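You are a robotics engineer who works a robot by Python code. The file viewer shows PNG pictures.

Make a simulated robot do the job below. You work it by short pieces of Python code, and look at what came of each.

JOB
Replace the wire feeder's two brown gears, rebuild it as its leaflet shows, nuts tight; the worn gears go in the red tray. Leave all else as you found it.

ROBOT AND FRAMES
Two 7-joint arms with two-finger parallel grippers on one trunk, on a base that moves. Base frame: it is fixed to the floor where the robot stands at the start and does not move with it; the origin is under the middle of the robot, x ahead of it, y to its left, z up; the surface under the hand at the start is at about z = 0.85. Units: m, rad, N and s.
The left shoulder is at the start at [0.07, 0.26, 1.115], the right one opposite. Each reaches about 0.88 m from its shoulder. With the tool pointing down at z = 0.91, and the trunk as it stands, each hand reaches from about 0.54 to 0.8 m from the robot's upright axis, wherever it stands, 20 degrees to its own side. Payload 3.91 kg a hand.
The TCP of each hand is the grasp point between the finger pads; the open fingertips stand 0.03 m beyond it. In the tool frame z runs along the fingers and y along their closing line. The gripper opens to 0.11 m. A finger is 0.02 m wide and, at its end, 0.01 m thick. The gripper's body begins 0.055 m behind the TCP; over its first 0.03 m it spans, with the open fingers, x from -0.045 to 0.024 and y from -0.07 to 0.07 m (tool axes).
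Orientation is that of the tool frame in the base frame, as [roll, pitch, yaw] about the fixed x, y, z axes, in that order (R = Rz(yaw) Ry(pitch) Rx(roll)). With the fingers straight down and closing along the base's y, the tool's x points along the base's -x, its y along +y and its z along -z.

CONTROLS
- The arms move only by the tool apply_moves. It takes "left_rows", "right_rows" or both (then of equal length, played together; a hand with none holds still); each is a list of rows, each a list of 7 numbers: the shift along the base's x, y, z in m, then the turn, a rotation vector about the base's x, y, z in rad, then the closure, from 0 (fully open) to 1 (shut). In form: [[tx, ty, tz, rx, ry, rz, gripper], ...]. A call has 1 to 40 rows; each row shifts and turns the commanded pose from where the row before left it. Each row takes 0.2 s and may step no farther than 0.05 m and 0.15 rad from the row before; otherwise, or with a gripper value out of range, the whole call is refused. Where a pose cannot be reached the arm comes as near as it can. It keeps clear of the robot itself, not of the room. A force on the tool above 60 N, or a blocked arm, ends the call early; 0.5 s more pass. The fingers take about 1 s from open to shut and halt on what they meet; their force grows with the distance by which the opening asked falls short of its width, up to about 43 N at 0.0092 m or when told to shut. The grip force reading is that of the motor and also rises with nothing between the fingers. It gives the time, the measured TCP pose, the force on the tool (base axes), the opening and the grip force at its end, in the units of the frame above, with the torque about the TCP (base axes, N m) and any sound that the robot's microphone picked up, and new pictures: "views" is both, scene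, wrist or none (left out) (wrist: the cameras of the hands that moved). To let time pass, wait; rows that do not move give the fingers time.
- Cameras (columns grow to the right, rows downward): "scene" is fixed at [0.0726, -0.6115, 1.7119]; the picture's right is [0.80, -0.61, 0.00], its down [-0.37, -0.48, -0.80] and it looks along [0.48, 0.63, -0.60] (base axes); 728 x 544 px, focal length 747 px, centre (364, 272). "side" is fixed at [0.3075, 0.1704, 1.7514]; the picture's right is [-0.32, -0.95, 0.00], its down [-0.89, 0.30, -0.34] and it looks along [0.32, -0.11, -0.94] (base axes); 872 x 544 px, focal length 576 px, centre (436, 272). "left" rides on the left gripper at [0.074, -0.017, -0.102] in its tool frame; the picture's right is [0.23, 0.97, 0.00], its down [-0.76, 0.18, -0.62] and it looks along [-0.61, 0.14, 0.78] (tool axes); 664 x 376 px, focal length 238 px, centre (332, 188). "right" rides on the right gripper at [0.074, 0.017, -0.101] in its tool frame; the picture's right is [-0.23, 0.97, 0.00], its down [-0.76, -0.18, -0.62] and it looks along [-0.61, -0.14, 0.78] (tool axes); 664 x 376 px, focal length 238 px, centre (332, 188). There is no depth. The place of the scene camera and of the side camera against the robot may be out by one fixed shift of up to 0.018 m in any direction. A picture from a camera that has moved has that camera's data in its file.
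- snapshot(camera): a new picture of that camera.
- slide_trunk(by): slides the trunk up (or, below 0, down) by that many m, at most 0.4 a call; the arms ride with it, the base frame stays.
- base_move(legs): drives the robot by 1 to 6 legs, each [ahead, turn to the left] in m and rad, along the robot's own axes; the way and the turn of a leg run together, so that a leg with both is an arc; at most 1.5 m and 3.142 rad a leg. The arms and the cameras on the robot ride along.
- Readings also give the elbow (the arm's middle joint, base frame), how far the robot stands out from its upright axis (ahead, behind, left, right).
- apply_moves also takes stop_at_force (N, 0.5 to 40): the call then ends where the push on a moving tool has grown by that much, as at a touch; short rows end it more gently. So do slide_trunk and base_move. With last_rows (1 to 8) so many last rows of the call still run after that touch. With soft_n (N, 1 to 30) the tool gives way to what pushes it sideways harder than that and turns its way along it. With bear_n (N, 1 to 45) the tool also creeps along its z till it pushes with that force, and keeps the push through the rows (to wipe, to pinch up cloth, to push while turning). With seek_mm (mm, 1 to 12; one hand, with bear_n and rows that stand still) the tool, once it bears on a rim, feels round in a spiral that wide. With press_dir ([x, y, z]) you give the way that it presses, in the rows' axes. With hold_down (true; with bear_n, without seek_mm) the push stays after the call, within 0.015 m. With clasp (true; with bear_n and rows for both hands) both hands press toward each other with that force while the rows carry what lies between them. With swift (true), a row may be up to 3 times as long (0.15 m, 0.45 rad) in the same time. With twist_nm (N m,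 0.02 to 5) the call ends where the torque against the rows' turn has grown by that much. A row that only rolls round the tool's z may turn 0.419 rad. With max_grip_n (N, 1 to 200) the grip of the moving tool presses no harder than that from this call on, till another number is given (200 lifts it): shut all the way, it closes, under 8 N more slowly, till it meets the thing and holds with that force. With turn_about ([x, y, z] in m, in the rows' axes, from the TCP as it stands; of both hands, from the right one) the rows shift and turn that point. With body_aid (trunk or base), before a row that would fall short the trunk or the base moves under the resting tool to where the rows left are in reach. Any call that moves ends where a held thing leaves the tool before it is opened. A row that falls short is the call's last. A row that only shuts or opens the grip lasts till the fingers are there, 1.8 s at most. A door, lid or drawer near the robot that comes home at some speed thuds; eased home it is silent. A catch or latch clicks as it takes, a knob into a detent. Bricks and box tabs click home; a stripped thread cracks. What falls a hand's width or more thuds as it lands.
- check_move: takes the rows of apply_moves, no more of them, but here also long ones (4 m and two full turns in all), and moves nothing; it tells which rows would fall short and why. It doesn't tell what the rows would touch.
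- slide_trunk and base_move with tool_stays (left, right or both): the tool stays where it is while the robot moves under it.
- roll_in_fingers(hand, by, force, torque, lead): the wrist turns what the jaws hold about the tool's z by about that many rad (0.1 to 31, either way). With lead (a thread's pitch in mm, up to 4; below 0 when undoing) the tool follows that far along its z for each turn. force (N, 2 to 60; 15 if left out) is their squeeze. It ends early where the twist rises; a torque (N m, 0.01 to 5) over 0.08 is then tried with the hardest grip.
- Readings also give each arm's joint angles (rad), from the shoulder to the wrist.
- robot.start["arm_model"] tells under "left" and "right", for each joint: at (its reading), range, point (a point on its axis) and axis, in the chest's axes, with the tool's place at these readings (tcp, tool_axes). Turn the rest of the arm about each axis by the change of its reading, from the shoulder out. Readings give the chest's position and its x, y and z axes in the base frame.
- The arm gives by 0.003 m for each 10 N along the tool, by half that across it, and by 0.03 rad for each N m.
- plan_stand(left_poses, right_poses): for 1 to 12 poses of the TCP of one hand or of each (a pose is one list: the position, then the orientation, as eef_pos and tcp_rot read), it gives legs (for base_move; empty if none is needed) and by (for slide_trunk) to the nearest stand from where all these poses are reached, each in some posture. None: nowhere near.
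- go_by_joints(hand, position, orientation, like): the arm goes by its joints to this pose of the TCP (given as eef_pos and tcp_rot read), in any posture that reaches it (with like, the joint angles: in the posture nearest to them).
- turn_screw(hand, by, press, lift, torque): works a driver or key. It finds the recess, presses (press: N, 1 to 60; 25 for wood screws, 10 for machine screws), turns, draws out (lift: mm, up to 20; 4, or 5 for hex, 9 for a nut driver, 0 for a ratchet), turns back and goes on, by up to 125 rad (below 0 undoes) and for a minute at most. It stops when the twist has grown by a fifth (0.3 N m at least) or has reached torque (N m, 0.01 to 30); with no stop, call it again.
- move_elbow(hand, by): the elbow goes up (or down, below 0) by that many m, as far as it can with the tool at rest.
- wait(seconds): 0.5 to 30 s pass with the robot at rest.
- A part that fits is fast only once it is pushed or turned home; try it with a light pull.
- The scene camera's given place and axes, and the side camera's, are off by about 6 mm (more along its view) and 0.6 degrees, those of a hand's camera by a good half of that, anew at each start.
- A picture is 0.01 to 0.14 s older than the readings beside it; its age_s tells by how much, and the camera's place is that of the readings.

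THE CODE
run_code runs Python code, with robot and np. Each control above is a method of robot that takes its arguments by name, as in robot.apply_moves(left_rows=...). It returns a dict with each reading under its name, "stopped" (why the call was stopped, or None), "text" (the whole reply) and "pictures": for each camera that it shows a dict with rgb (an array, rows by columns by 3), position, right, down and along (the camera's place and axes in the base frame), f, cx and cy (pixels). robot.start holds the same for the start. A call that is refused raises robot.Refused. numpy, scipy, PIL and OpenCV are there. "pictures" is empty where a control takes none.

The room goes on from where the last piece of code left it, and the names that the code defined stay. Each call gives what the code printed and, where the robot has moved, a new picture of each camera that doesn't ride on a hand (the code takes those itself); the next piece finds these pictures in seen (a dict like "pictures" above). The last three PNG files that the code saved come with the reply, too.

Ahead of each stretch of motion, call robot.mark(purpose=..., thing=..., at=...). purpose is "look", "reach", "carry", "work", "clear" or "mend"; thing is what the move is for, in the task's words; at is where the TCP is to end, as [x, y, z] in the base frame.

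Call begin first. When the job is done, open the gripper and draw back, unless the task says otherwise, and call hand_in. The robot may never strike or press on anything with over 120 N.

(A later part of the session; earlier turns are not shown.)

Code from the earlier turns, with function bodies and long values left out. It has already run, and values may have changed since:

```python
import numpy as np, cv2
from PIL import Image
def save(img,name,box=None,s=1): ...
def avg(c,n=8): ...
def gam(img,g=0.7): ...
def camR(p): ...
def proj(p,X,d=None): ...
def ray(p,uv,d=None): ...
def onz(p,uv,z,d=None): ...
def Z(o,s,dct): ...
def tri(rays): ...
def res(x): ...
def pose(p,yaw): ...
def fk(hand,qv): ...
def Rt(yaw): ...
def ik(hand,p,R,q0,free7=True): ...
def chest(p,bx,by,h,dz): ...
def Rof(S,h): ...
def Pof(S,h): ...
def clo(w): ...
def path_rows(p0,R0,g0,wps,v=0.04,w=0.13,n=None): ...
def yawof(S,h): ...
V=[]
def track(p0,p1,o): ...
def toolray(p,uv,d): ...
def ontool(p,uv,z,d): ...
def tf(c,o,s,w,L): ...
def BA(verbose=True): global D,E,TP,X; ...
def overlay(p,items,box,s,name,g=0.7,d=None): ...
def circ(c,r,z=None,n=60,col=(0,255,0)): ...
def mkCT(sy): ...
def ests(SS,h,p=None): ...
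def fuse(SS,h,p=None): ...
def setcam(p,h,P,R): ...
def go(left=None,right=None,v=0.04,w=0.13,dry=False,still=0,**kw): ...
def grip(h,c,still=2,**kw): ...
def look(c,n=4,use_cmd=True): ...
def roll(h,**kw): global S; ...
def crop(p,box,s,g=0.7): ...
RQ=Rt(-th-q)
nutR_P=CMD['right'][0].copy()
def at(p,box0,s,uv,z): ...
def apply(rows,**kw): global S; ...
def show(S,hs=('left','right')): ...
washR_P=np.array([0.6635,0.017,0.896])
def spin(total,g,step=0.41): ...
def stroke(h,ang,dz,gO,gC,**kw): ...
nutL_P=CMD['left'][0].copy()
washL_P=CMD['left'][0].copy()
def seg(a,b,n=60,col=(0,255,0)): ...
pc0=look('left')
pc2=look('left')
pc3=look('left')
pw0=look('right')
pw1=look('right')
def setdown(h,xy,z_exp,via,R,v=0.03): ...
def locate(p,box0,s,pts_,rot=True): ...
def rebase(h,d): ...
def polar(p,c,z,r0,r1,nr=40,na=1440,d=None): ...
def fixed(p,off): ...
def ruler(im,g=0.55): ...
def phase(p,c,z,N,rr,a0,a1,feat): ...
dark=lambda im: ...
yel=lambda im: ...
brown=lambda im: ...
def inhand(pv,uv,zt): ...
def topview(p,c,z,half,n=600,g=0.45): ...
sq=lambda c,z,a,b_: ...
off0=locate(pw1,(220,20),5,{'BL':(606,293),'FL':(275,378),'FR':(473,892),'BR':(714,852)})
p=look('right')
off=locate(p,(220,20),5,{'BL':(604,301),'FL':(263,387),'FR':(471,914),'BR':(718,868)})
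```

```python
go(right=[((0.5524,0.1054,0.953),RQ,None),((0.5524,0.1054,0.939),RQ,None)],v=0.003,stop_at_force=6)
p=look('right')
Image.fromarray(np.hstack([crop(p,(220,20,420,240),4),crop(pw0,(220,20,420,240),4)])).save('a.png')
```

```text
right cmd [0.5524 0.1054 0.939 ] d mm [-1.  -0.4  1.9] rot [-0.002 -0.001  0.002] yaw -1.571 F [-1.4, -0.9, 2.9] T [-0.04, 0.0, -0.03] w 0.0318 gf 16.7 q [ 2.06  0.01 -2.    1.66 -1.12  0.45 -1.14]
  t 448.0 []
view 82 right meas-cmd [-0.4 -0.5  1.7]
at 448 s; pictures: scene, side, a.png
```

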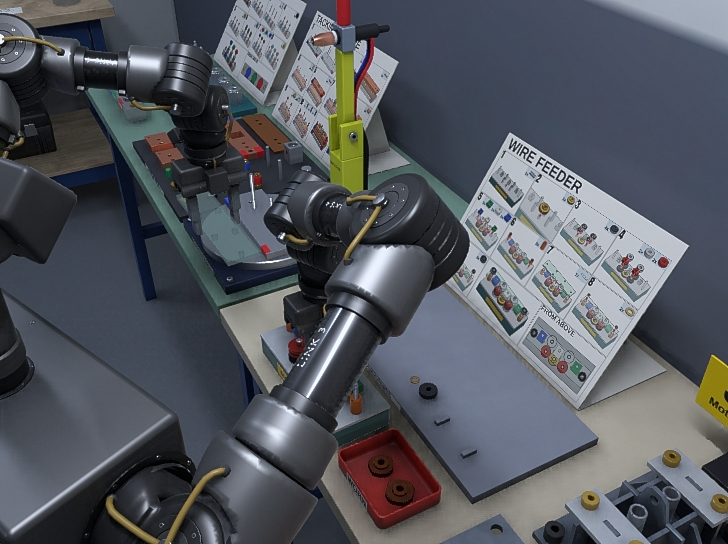

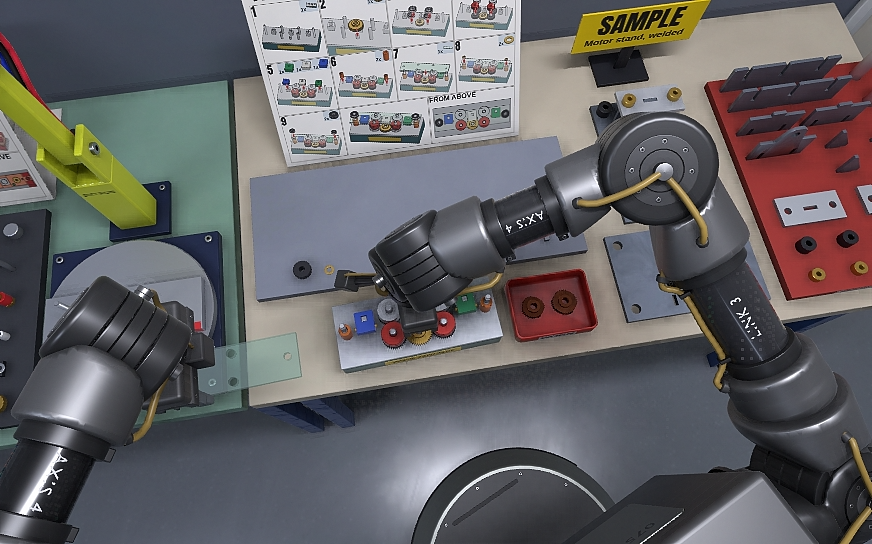

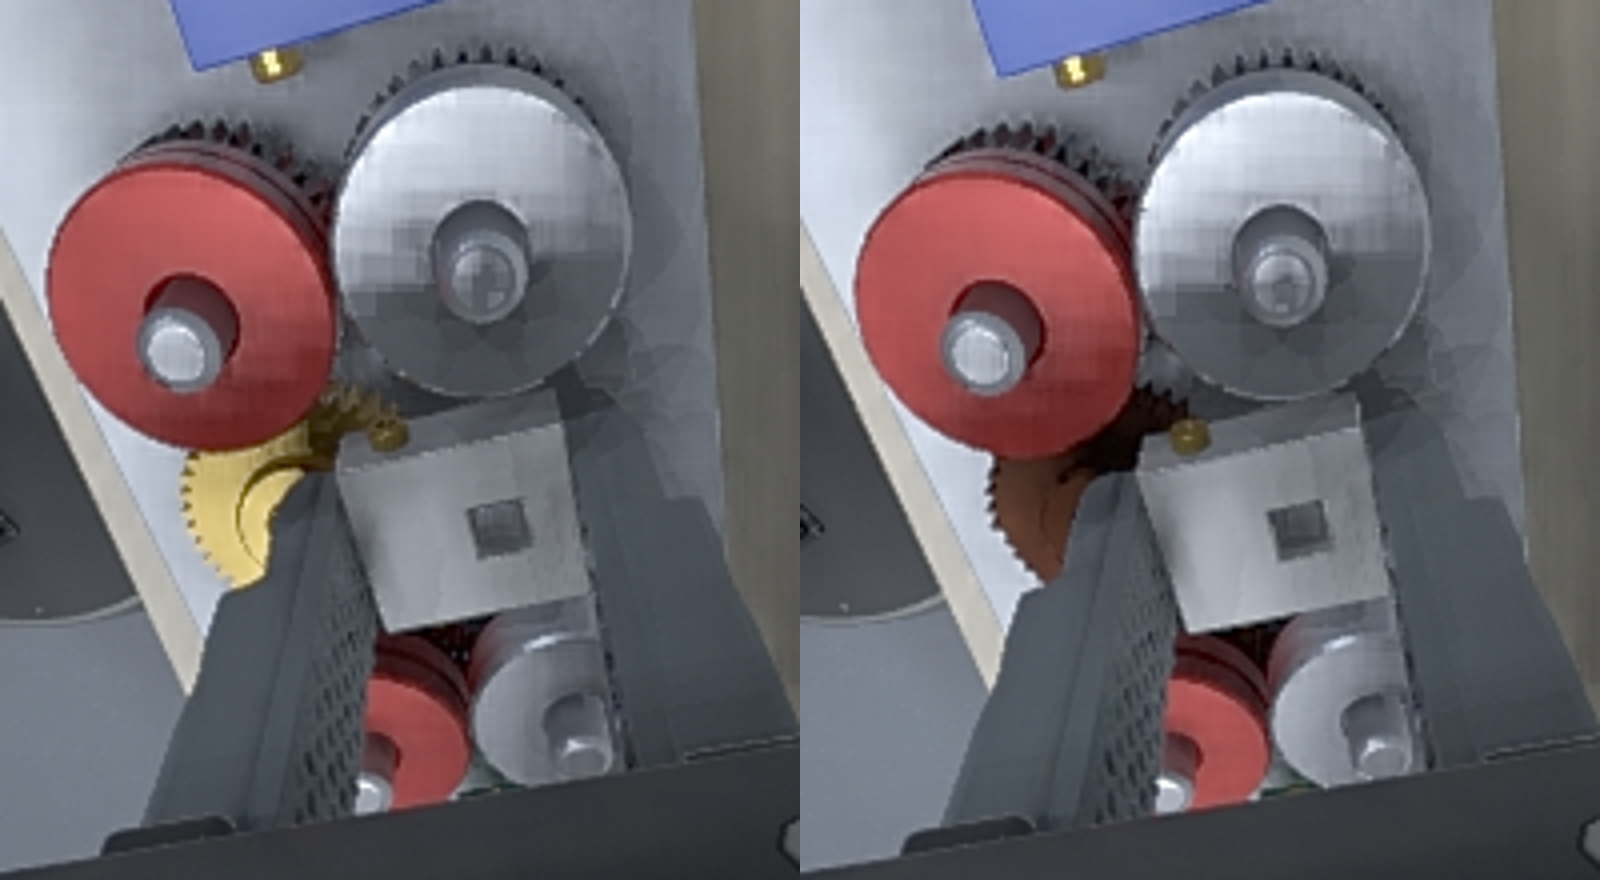

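```python
robot.mark(purpose="clear",thing="white guide",at=[0.5524,0.1054,0.985])
grip('right',clo(0.044),still=0)
go(right=[((0.5524,0.1054,0.97),RQ,None),((0.556,0.103,0.99),RQ,None)],v=0.02)
pg=look('right',2)
print(washR_P,nutR_P,washL_P,nutL_P)
robot.mark(purpose="reach",thing="right brass washer",at=[0.6635,0.017,0.896])
go(right=[((0.62,0.052,0.99),RQ,clo(0.035)),((0.6635,0.017,0.95),RQ,clo(0.026)),((0.6635,0.017,0.915),RQ,clo(0.026))],v=0.03)
p=look('right')
save(gam(pg['rgb']),'a.png',(150,0,510,300),3)
overlay(p,[(circ((0.6635,0.017),0.008,0.8675),(0,255,0))],(270,60,430,220),6,'b.png')
```

```text
right cmd [0.5524 0.1054 0.939 ] d mm [-0.4  0.1  0.1] rot [-0.004 -0.002  0.001] yaw -1.571 F [-0.16, -0.63, 1.82] T [-0.01, -0.01, 0.01] w 0.0436 gf 0.0 q [ 2.06  0.01 -2.    1.66 -1.12  0.45 -1.14]
  t 449.0 []
right cmd [0.556 0.103 0.99 ] d mm [-0.3 -0.2  1. ] rot [-0.002 -0.002  0.001] yaw -1.571 F [0.7, 0.4, -0.7] T [0.04, 0.01, 0.02] w 0.0436 gf 0.1 q [ 2.14  0.02 -1.96  1.62 -1.16  0.55 -1.19]
  t 450.2 []
view 83 right meas-cmd [-0.4 -0.6  1. ]
[0.6635 0.017  0.896 ] [ 0.6577 -0.0208  0.9022] [0.681  0.214  0.8952] [0.69   0.255  0.9014]
right cmd [0.6635 0.017  0.915 ] d mm [ 0.6 -0.8 -1.3] rot [-0.001  0.005  0.003] yaw -1.571 F [0.0, 0.5, 0.3] T [0.01, 0.01, 0.0] w 0.0262 gf 0.0 q [ 2.01  0.16 -2.2   1.44 -1.06  0.5  -1.51]
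  t 452.3 []
view 84 right meas-cmd [ 1.1 -0.4 -1.2]
Traceback (most recent call last):
  File "code90", line 10, in <module>
    overlay(p,[(circ((0.6635,0.017),0.008,0.8675),(0,255,0))],(270,60,430,220),6,'b.png')
    ~~~~~~~^^^^^^^^^^^^^^^^^^^^^^^^^^^^^^^^^^^^^^^^^^^^^^^^^^^^^^^^^^^^^^^^^^^^^^^^^^^^^^
  File "code15", line 13, in overlay
    uv=(proj(p,np.array(P3),d)-box[:2])*s
               ~~~~~~~~^^^^
ValueError: setting an array element with a sequence. The requested array has an inhomogeneous shape after 1 dimensions. The detected shape was (2,) + inhomogeneous part.
at 452 s; pictures: scene, side, a.png
```

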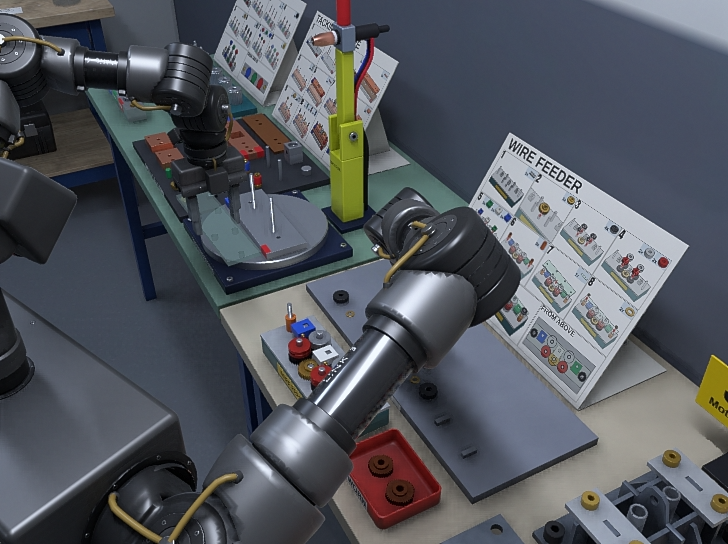

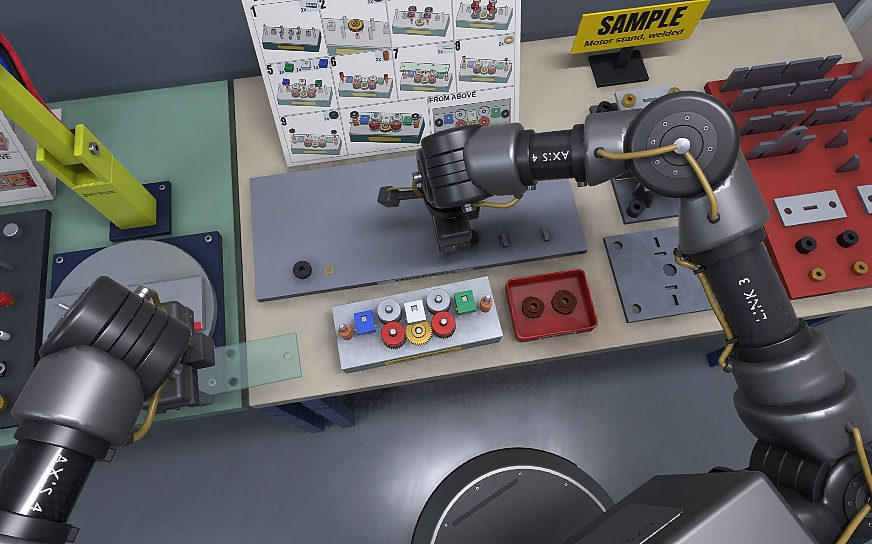

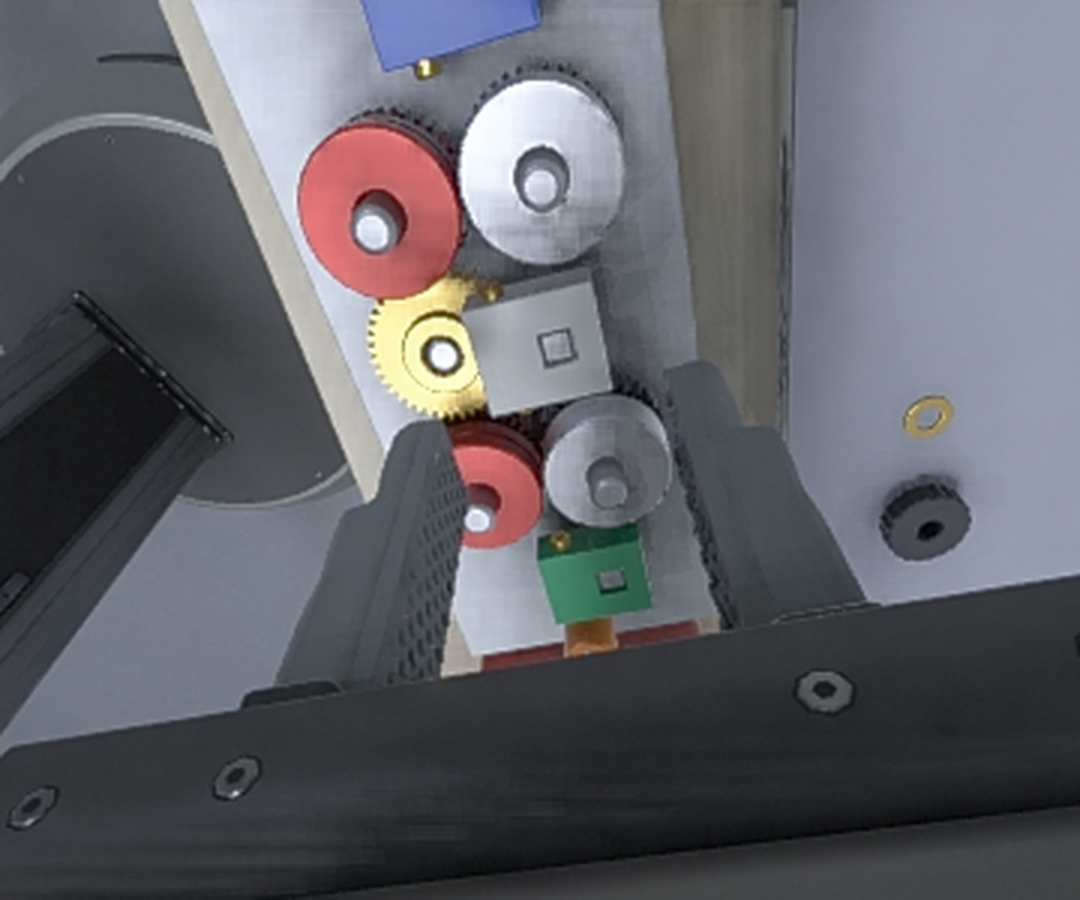

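```python
ps=avg('side',8)
a=crop(ps,(320,260,520,385),6,0.9); b=crop(ps,(335,85,535,165),6,0.9)
Image.fromarray(np.vstack([a,b])).save('a.png')
overlay(p,[circ((0.6635,0.017),0.008,0.8675)],(270,60,430,220),6,'b.png')
```

```text
at 452 s; pictures: a.png, b.png
```

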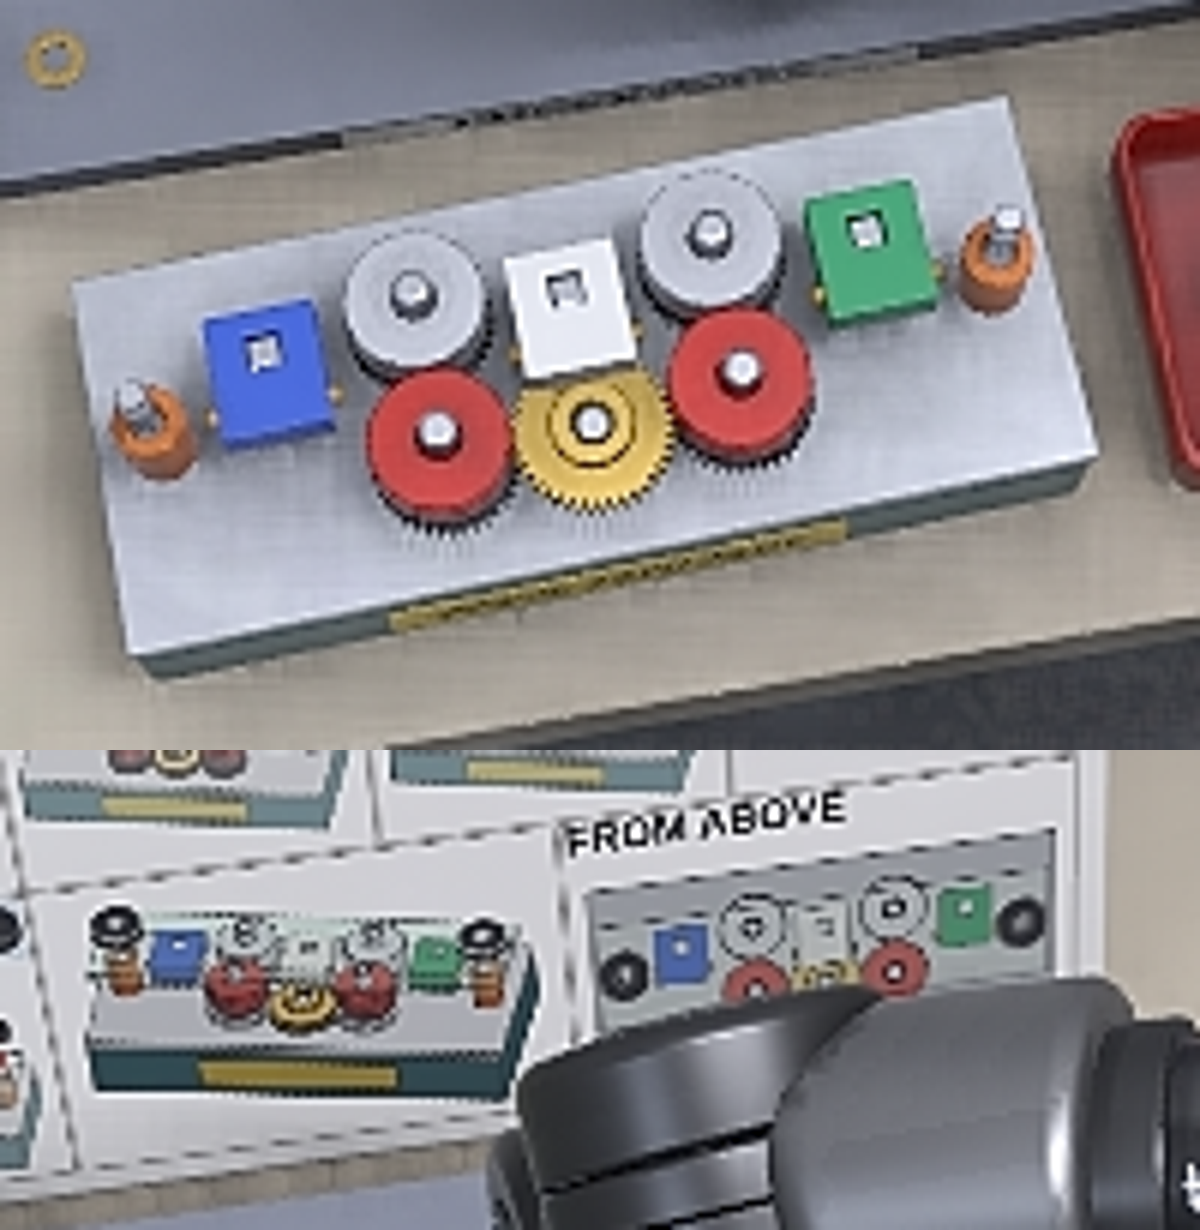

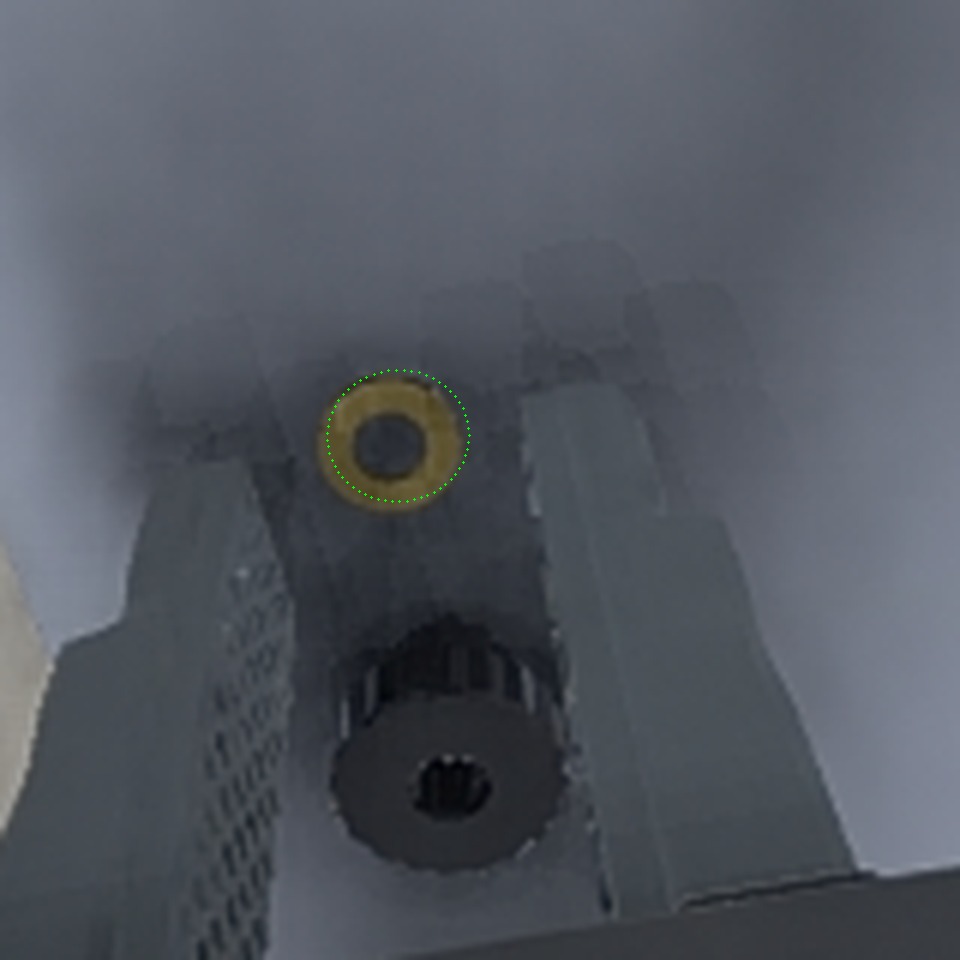

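```python
wR=at(p,(270,60),6,(390,446),0.8675);print(wR)
robot.mark(purpose="carry",thing="clear cover",at=[0.5445,0.1056,0.951])
go(left=[((0.54,0.2,1.04),RQ,None),((0.5445,0.112,1.0),RQ,None),((0.5445,0.1056,0.984),RQ,None)],right=[((wR[0],wR[1],0.903),RQ,None)],v=0.03)
pl=look('left');pr=look('right')
print(pc3['P'],pc3['Pm'],pc2['P'],pc2['Pm'],pc0['P'],pc0['Pm'])
Image.fromarray(np.hstack([crop(pl,(240,0,460,260),4),crop(pc3,(240,0,460,260),4)])).save('a.png')
overlay(pr,[circ(wR,0.008,0.8675)],(270,60,430,220),6,'b.png')
```

```text
[0.6623 0.0164 0.8675]
left cmd [0.5445 0.1056 0.984 ] d mm [-0.5 -0.8  0.5] rot [ 0.001 -0.001  0.001] yaw -1.571 F [-0.6, 1.0, 0.0] T [-0.02, -0.01, 0.01] w 0.0576 gf 29.2 q [ 2.12 -0.08 -1.93  1.56 -1.17  0.55  1.29]
right cmd [0.6623 0.0164 0.903 ] d mm [ 0.9 -0.7 -0.3] rot [-0.001  0.005  0.003] yaw -1.571 F [0.1, 0.3, 0.0] T [-0.02, 0.01, -0.01] w 0.0262 gf 0.0 q [ 1.99  0.16 -2.2   1.45 -1.05  0.48 -1.5 ]
  t 455.1 []
view 85 left meas-cmd [-0.2 -1.1  0.6]
view 86 right meas-cmd [ 1.  -0.2 -0. ]
[0.5445 0.1056 0.981 ] [0.5441 0.1054 0.9821] [0.5445 0.1056 0.968 ] [0.544  0.1043 0.9694] [0.5452 0.106  0.951 ] [0.5444 0.1047 0.9515]
at 455 s; pictures: scene, side, a.png, b.png
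```

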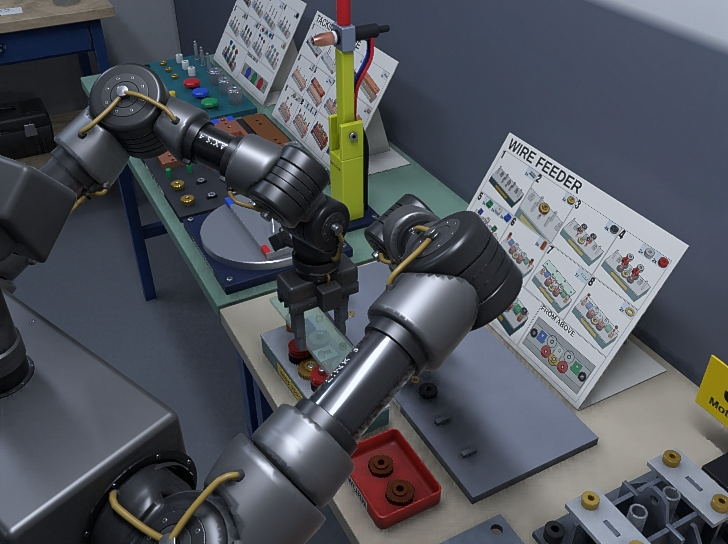

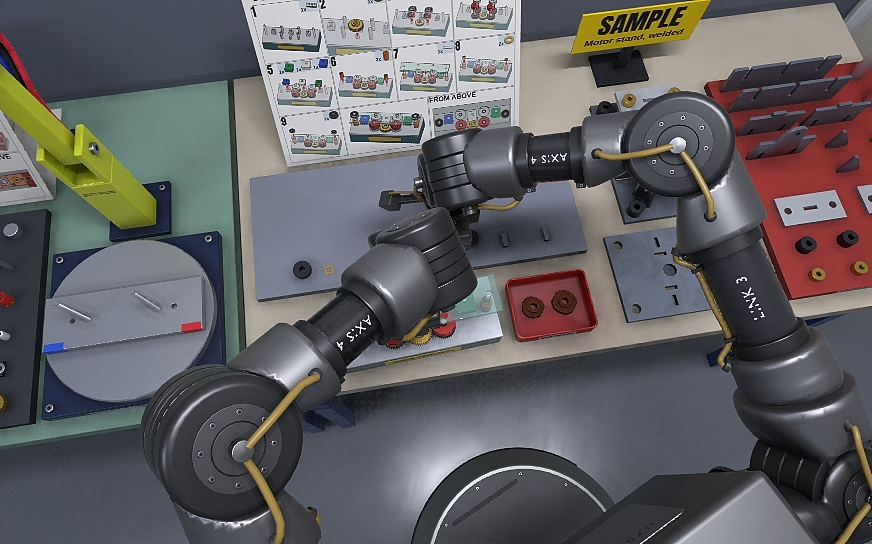

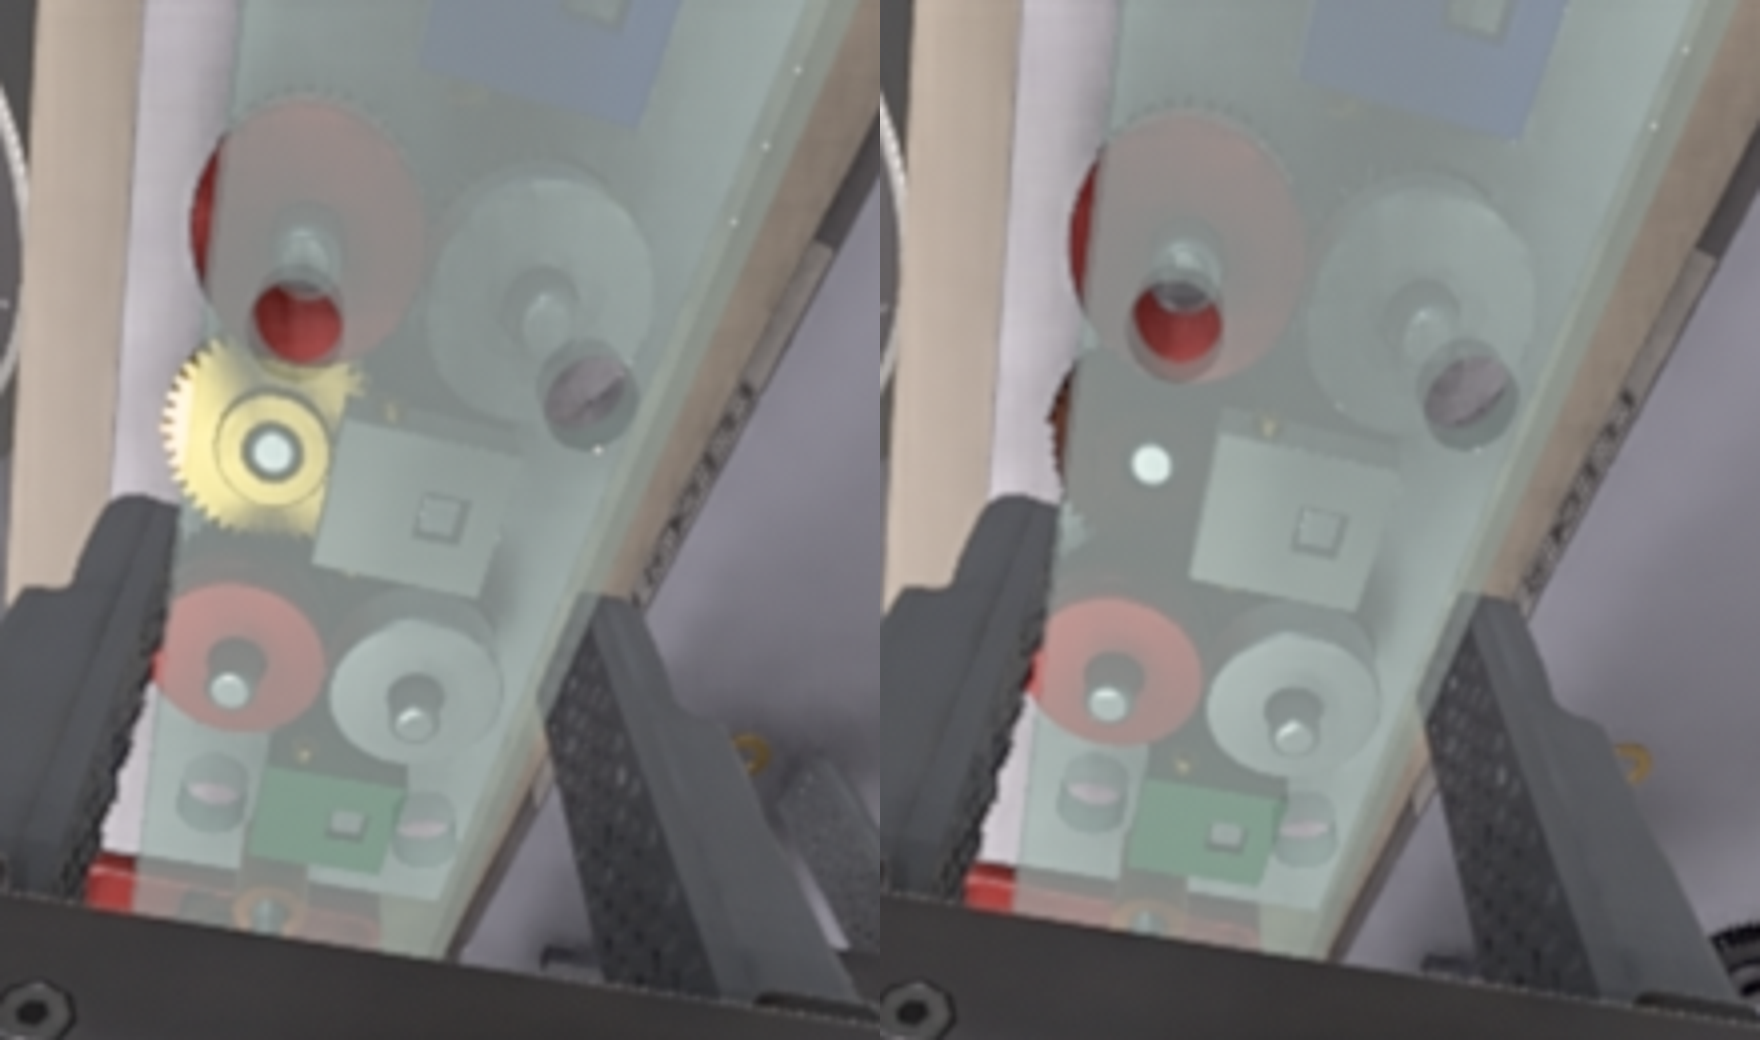

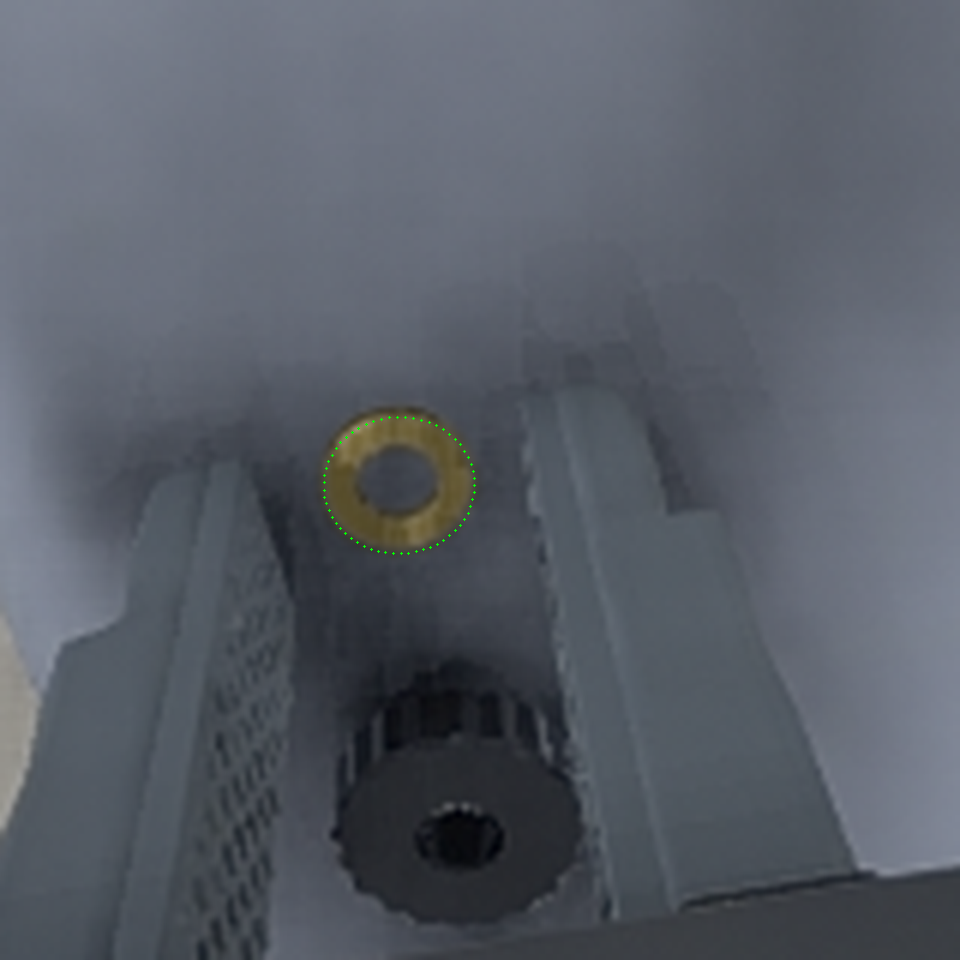

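```python
o1=locate(pl,(240,0),4,{'C':(272,452),'FR':(229,689),'BR':(413,721),'FL':(304,258),'BL':(550,322)})
o0=locate(pc3,(240,0),4,{'C':(271,464),'FR':(228,704),'BR':(414,735),'FL':(305,270),'BL':(552,335)})
print(pl['P']+o1,pc3['P']+o0)
Image.fromarray(np.hstack([crop(pc2,(240,0,460,260),4),crop(pc0,(240,0,460,260),4)])).save('a.png')
```

```text
offset mm [-0.38 -1.36  0.66] meas said [-0.17 -1.12  0.64] rot [ 0.     -0.0002  0.0004] res px [-0.1 -0.8  0.4 -0.4  0.3  1.   0.   0.4 -0.4 -0.2]
offset mm [-0.61 -0.37  0.57] meas said [-0.41 -0.17  1.09] rot [ 0.0003 -0.0003  0.0005] res px [-0.  -0.9  0.4 -0.7  0.3  1.  -0.3  0.6 -0.2 -0.1]
[0.5441 0.1042 0.9847] [0.5439 0.1052 0.9816]
at 455 s; pictures: a.png
```

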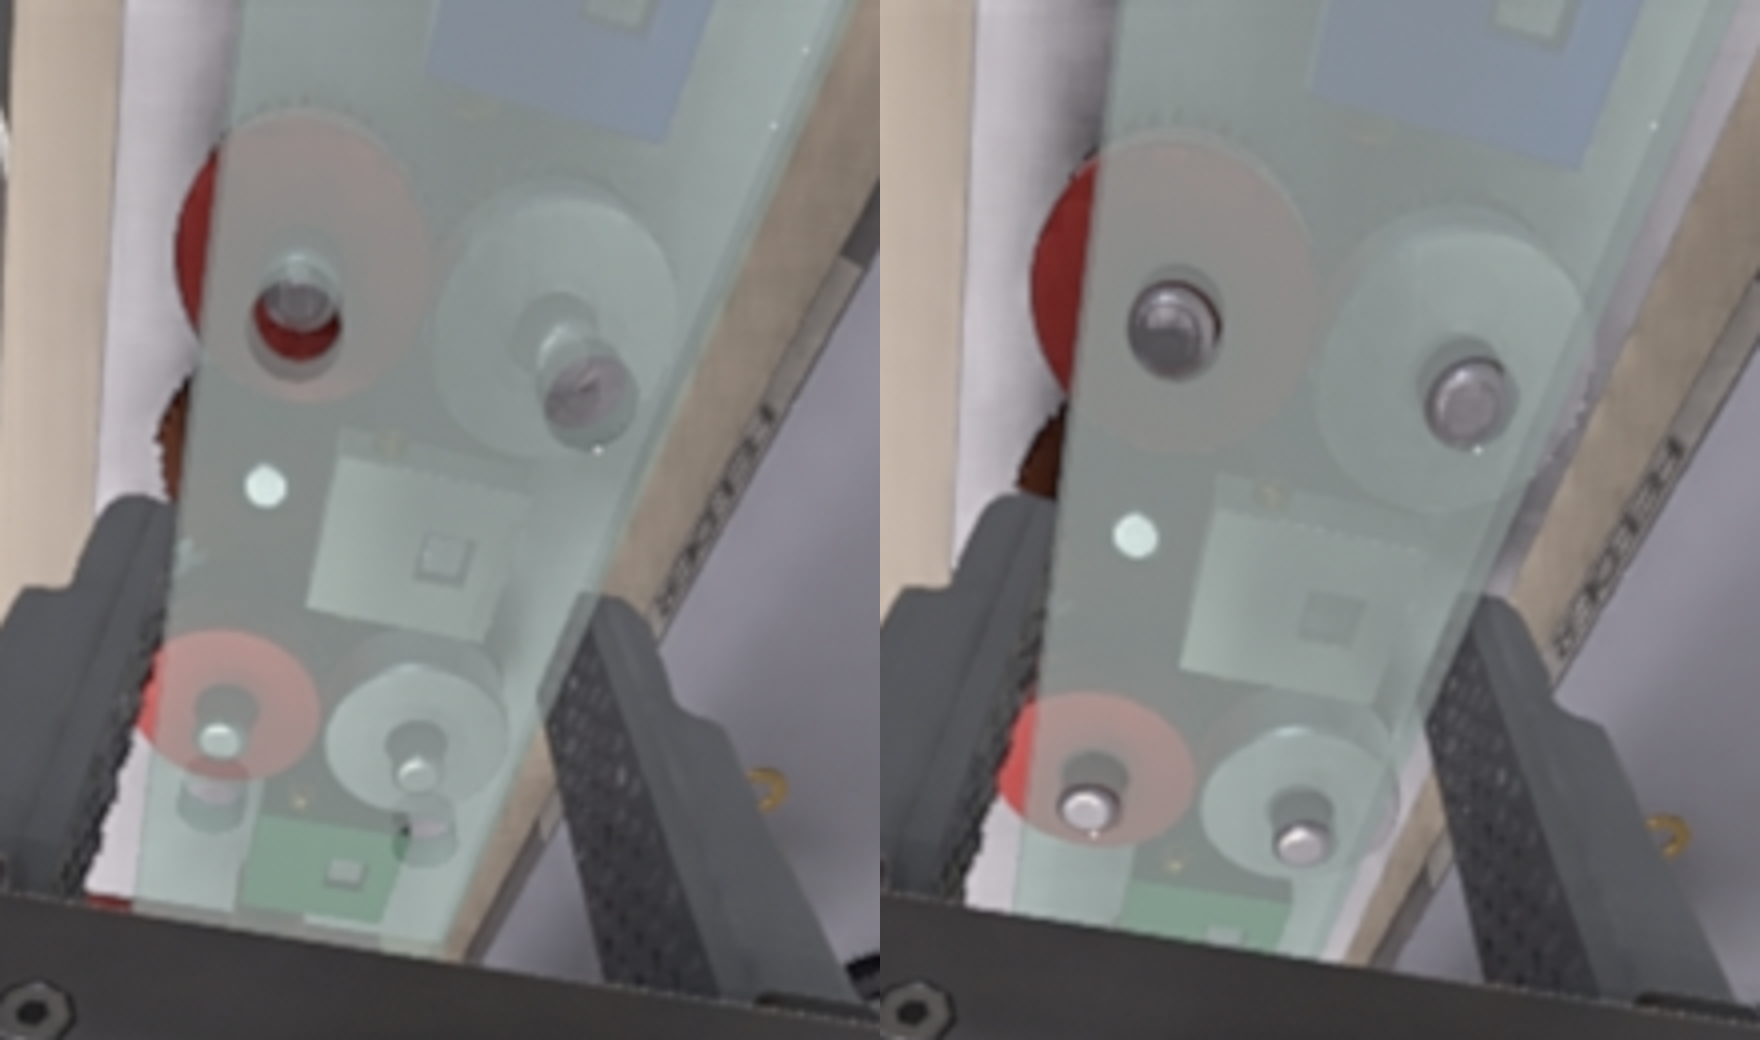

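```python
go(left=[((0.5444,0.1064,0.979),RQ,None),((0.5444,0.1063,0.9485),RQ,None)],v=0.003,stop_at_force=5)
pl=look('left')
Image.fromarray(np.hstack([crop(pl,(240,0,460,260),4),crop(pc0,(240,0,460,260),4)])).save('a.png')
```

```text
left cmd [0.5444 0.1063 0.9515] d mm [-0.9 -1.3 -0.1] rot [ 0.001 -0.002 -0.   ] yaw -1.571 F [0.8, 0.3, 1.3] T [-0.14, 0.04, -0.01] w 0.0576 gf 28.0 q [ 2.07 -0.08 -1.96  1.59 -1.13  0.49  1.32]
  t 458.8 ["stopped in row 14 (left hand): the force on the tool changed by as much as was asked; the commanded pose now lies on the row's line, as far along as t"]
view 87 left meas-cmd [-0.3 -1.8 -0.3]
at 459 s; pictures: scene, side, a.png
```

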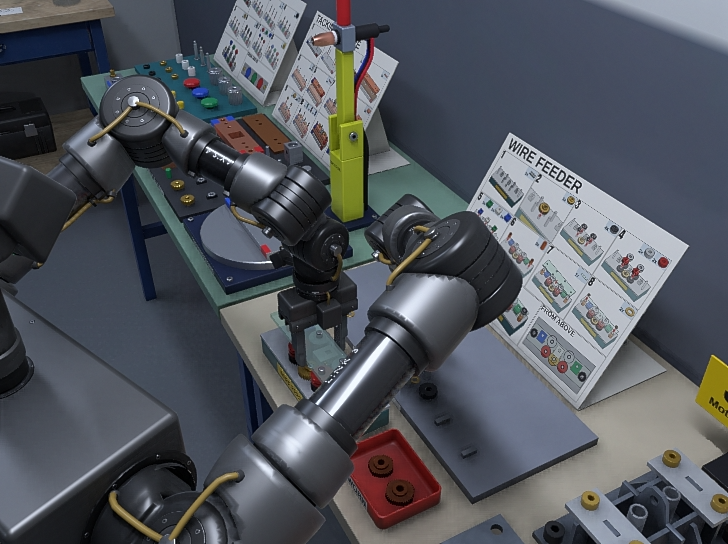

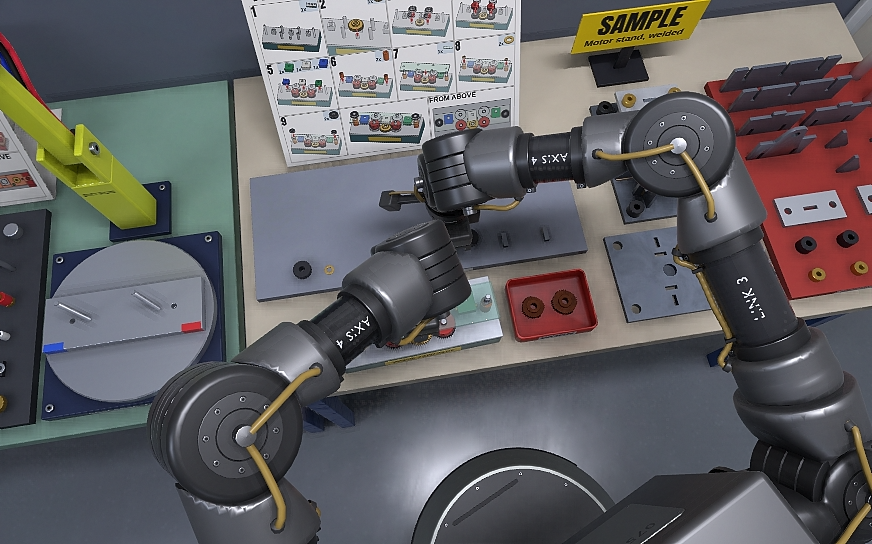

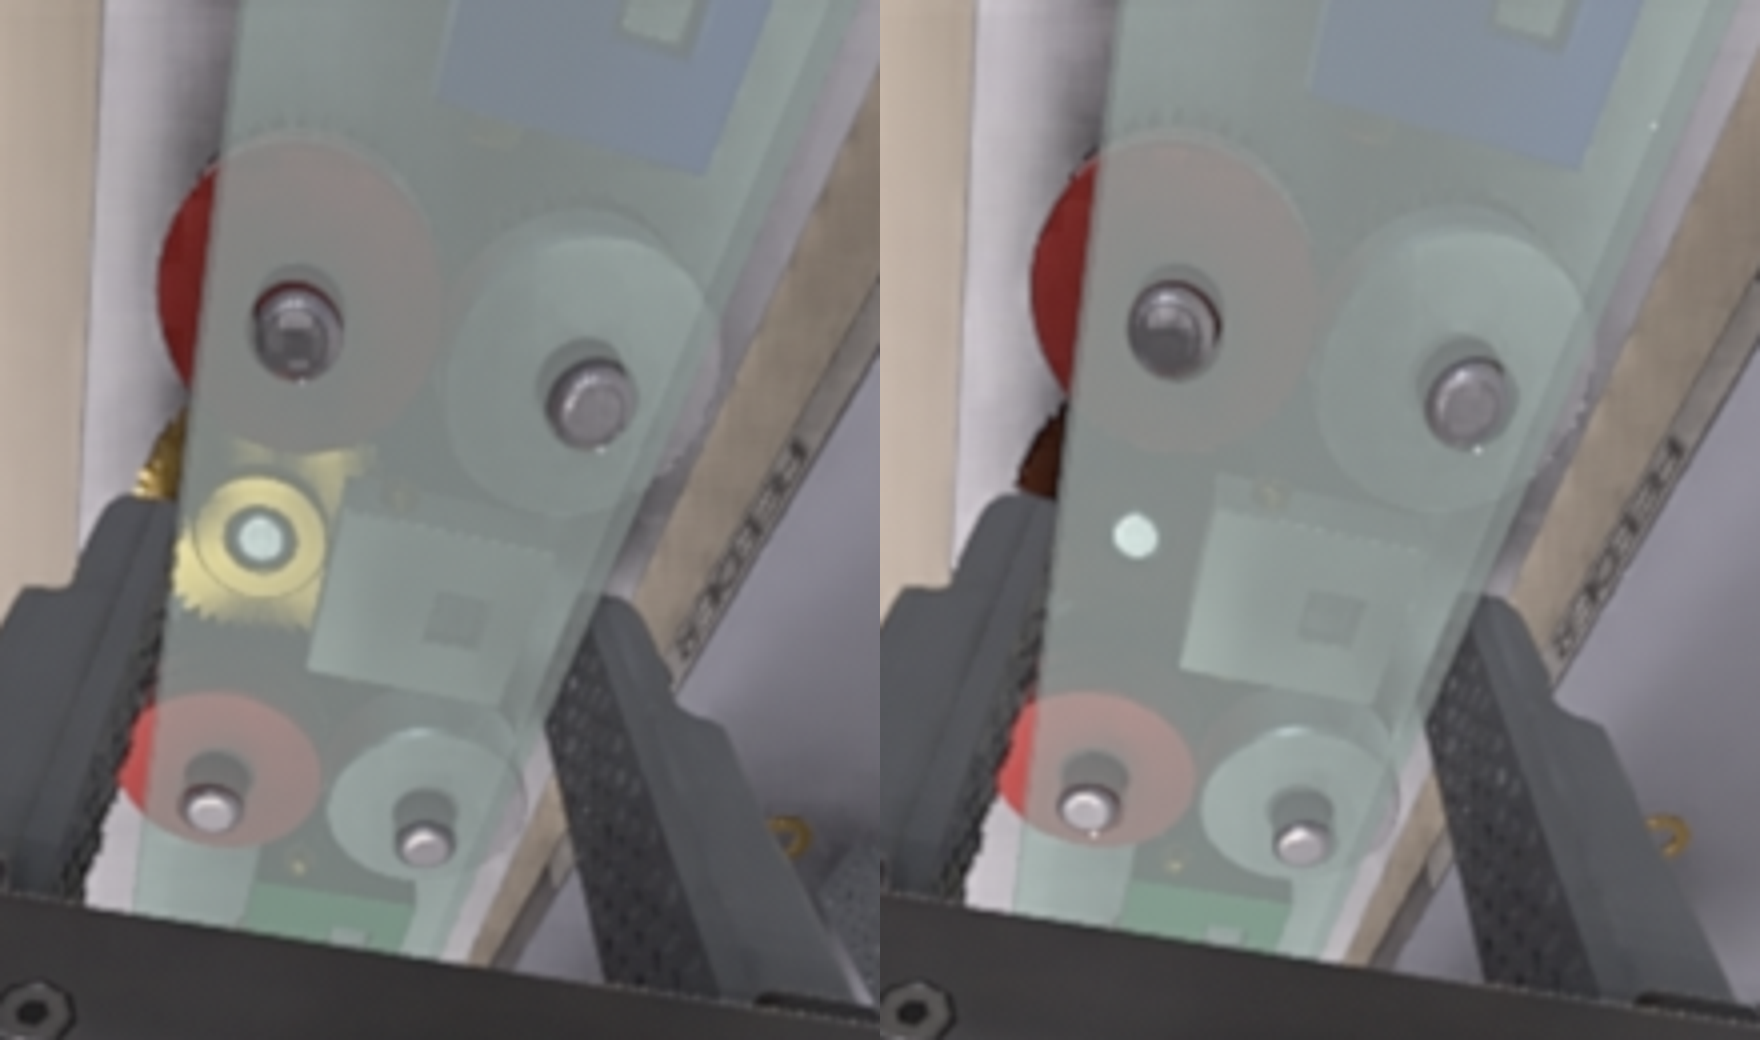

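```python
robot.mark(purpose="clear",thing="clear cover",at=[0.5444,0.1063,0.995])
grip('left',clo(0.072),still=0)
go(left=[((0.5444,0.1063,0.975),RQ,None),((0.55,0.115,0.997),RQ,None)],v=0.025)
robot.mark(purpose="reach",thing="left brass washer",at=[0.681,0.214,0.895])
go(left=[((0.60,0.175,0.997),RQ,clo(0.05)),((0.681,0.214,0.955),RQ,clo(0.026)),((0.681,0.214,0.908),RQ,clo(0.026))],v=0.03)
pl=look('left')
overlay(pl,[circ((0.681,0.214),0.008,0.8675)],(240,60,400,220),6,'b.png')
```

```text
left cmd [0.5444 0.1063 0.9515] d mm [-0.5 -0.9 -0.4] rot [ 0.002 -0.002  0.   ] yaw -1.571 F [-0.23, -0.14, 0.14] T [0.0, -0.04, 0.03] w 0.0723 gf 0.1 q [ 2.07 -0.08 -1.97  1.59 -1.13  0.49  1.32]
  t 459.4 []
left cmd [0.55  0.115 0.997] d mm [-1.8 -0.9 -0.6] rot [-0.    -0.002  0.001] yaw -1.571 F [0.4, 0.6, -0.5] T [-0.01, -0.03, -0.01] w 0.0723 gf 0.1 q [ 2.15 -0.06 -1.95  1.54 -1.17  0.58  1.26]
  t 460.6 []
left cmd [0.681 0.214 0.908] d mm [-1.3 -1.2 -0.7] rot [ 0.002 -0.004 -0.   ] yaw -1.571 F [0.0, -0.3, -0.3] T [0.01, -0.03, 0.03] w 0.0262 gf 0.2 q [ 1.89 -0.17 -2.34  0.88 -1.09  0.75  0.76]
  t 462.9 []
view 88 left meas-cmd [-1.6 -1.5 -0.9]
at 463 s; pictures: scene, side, b.png
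```

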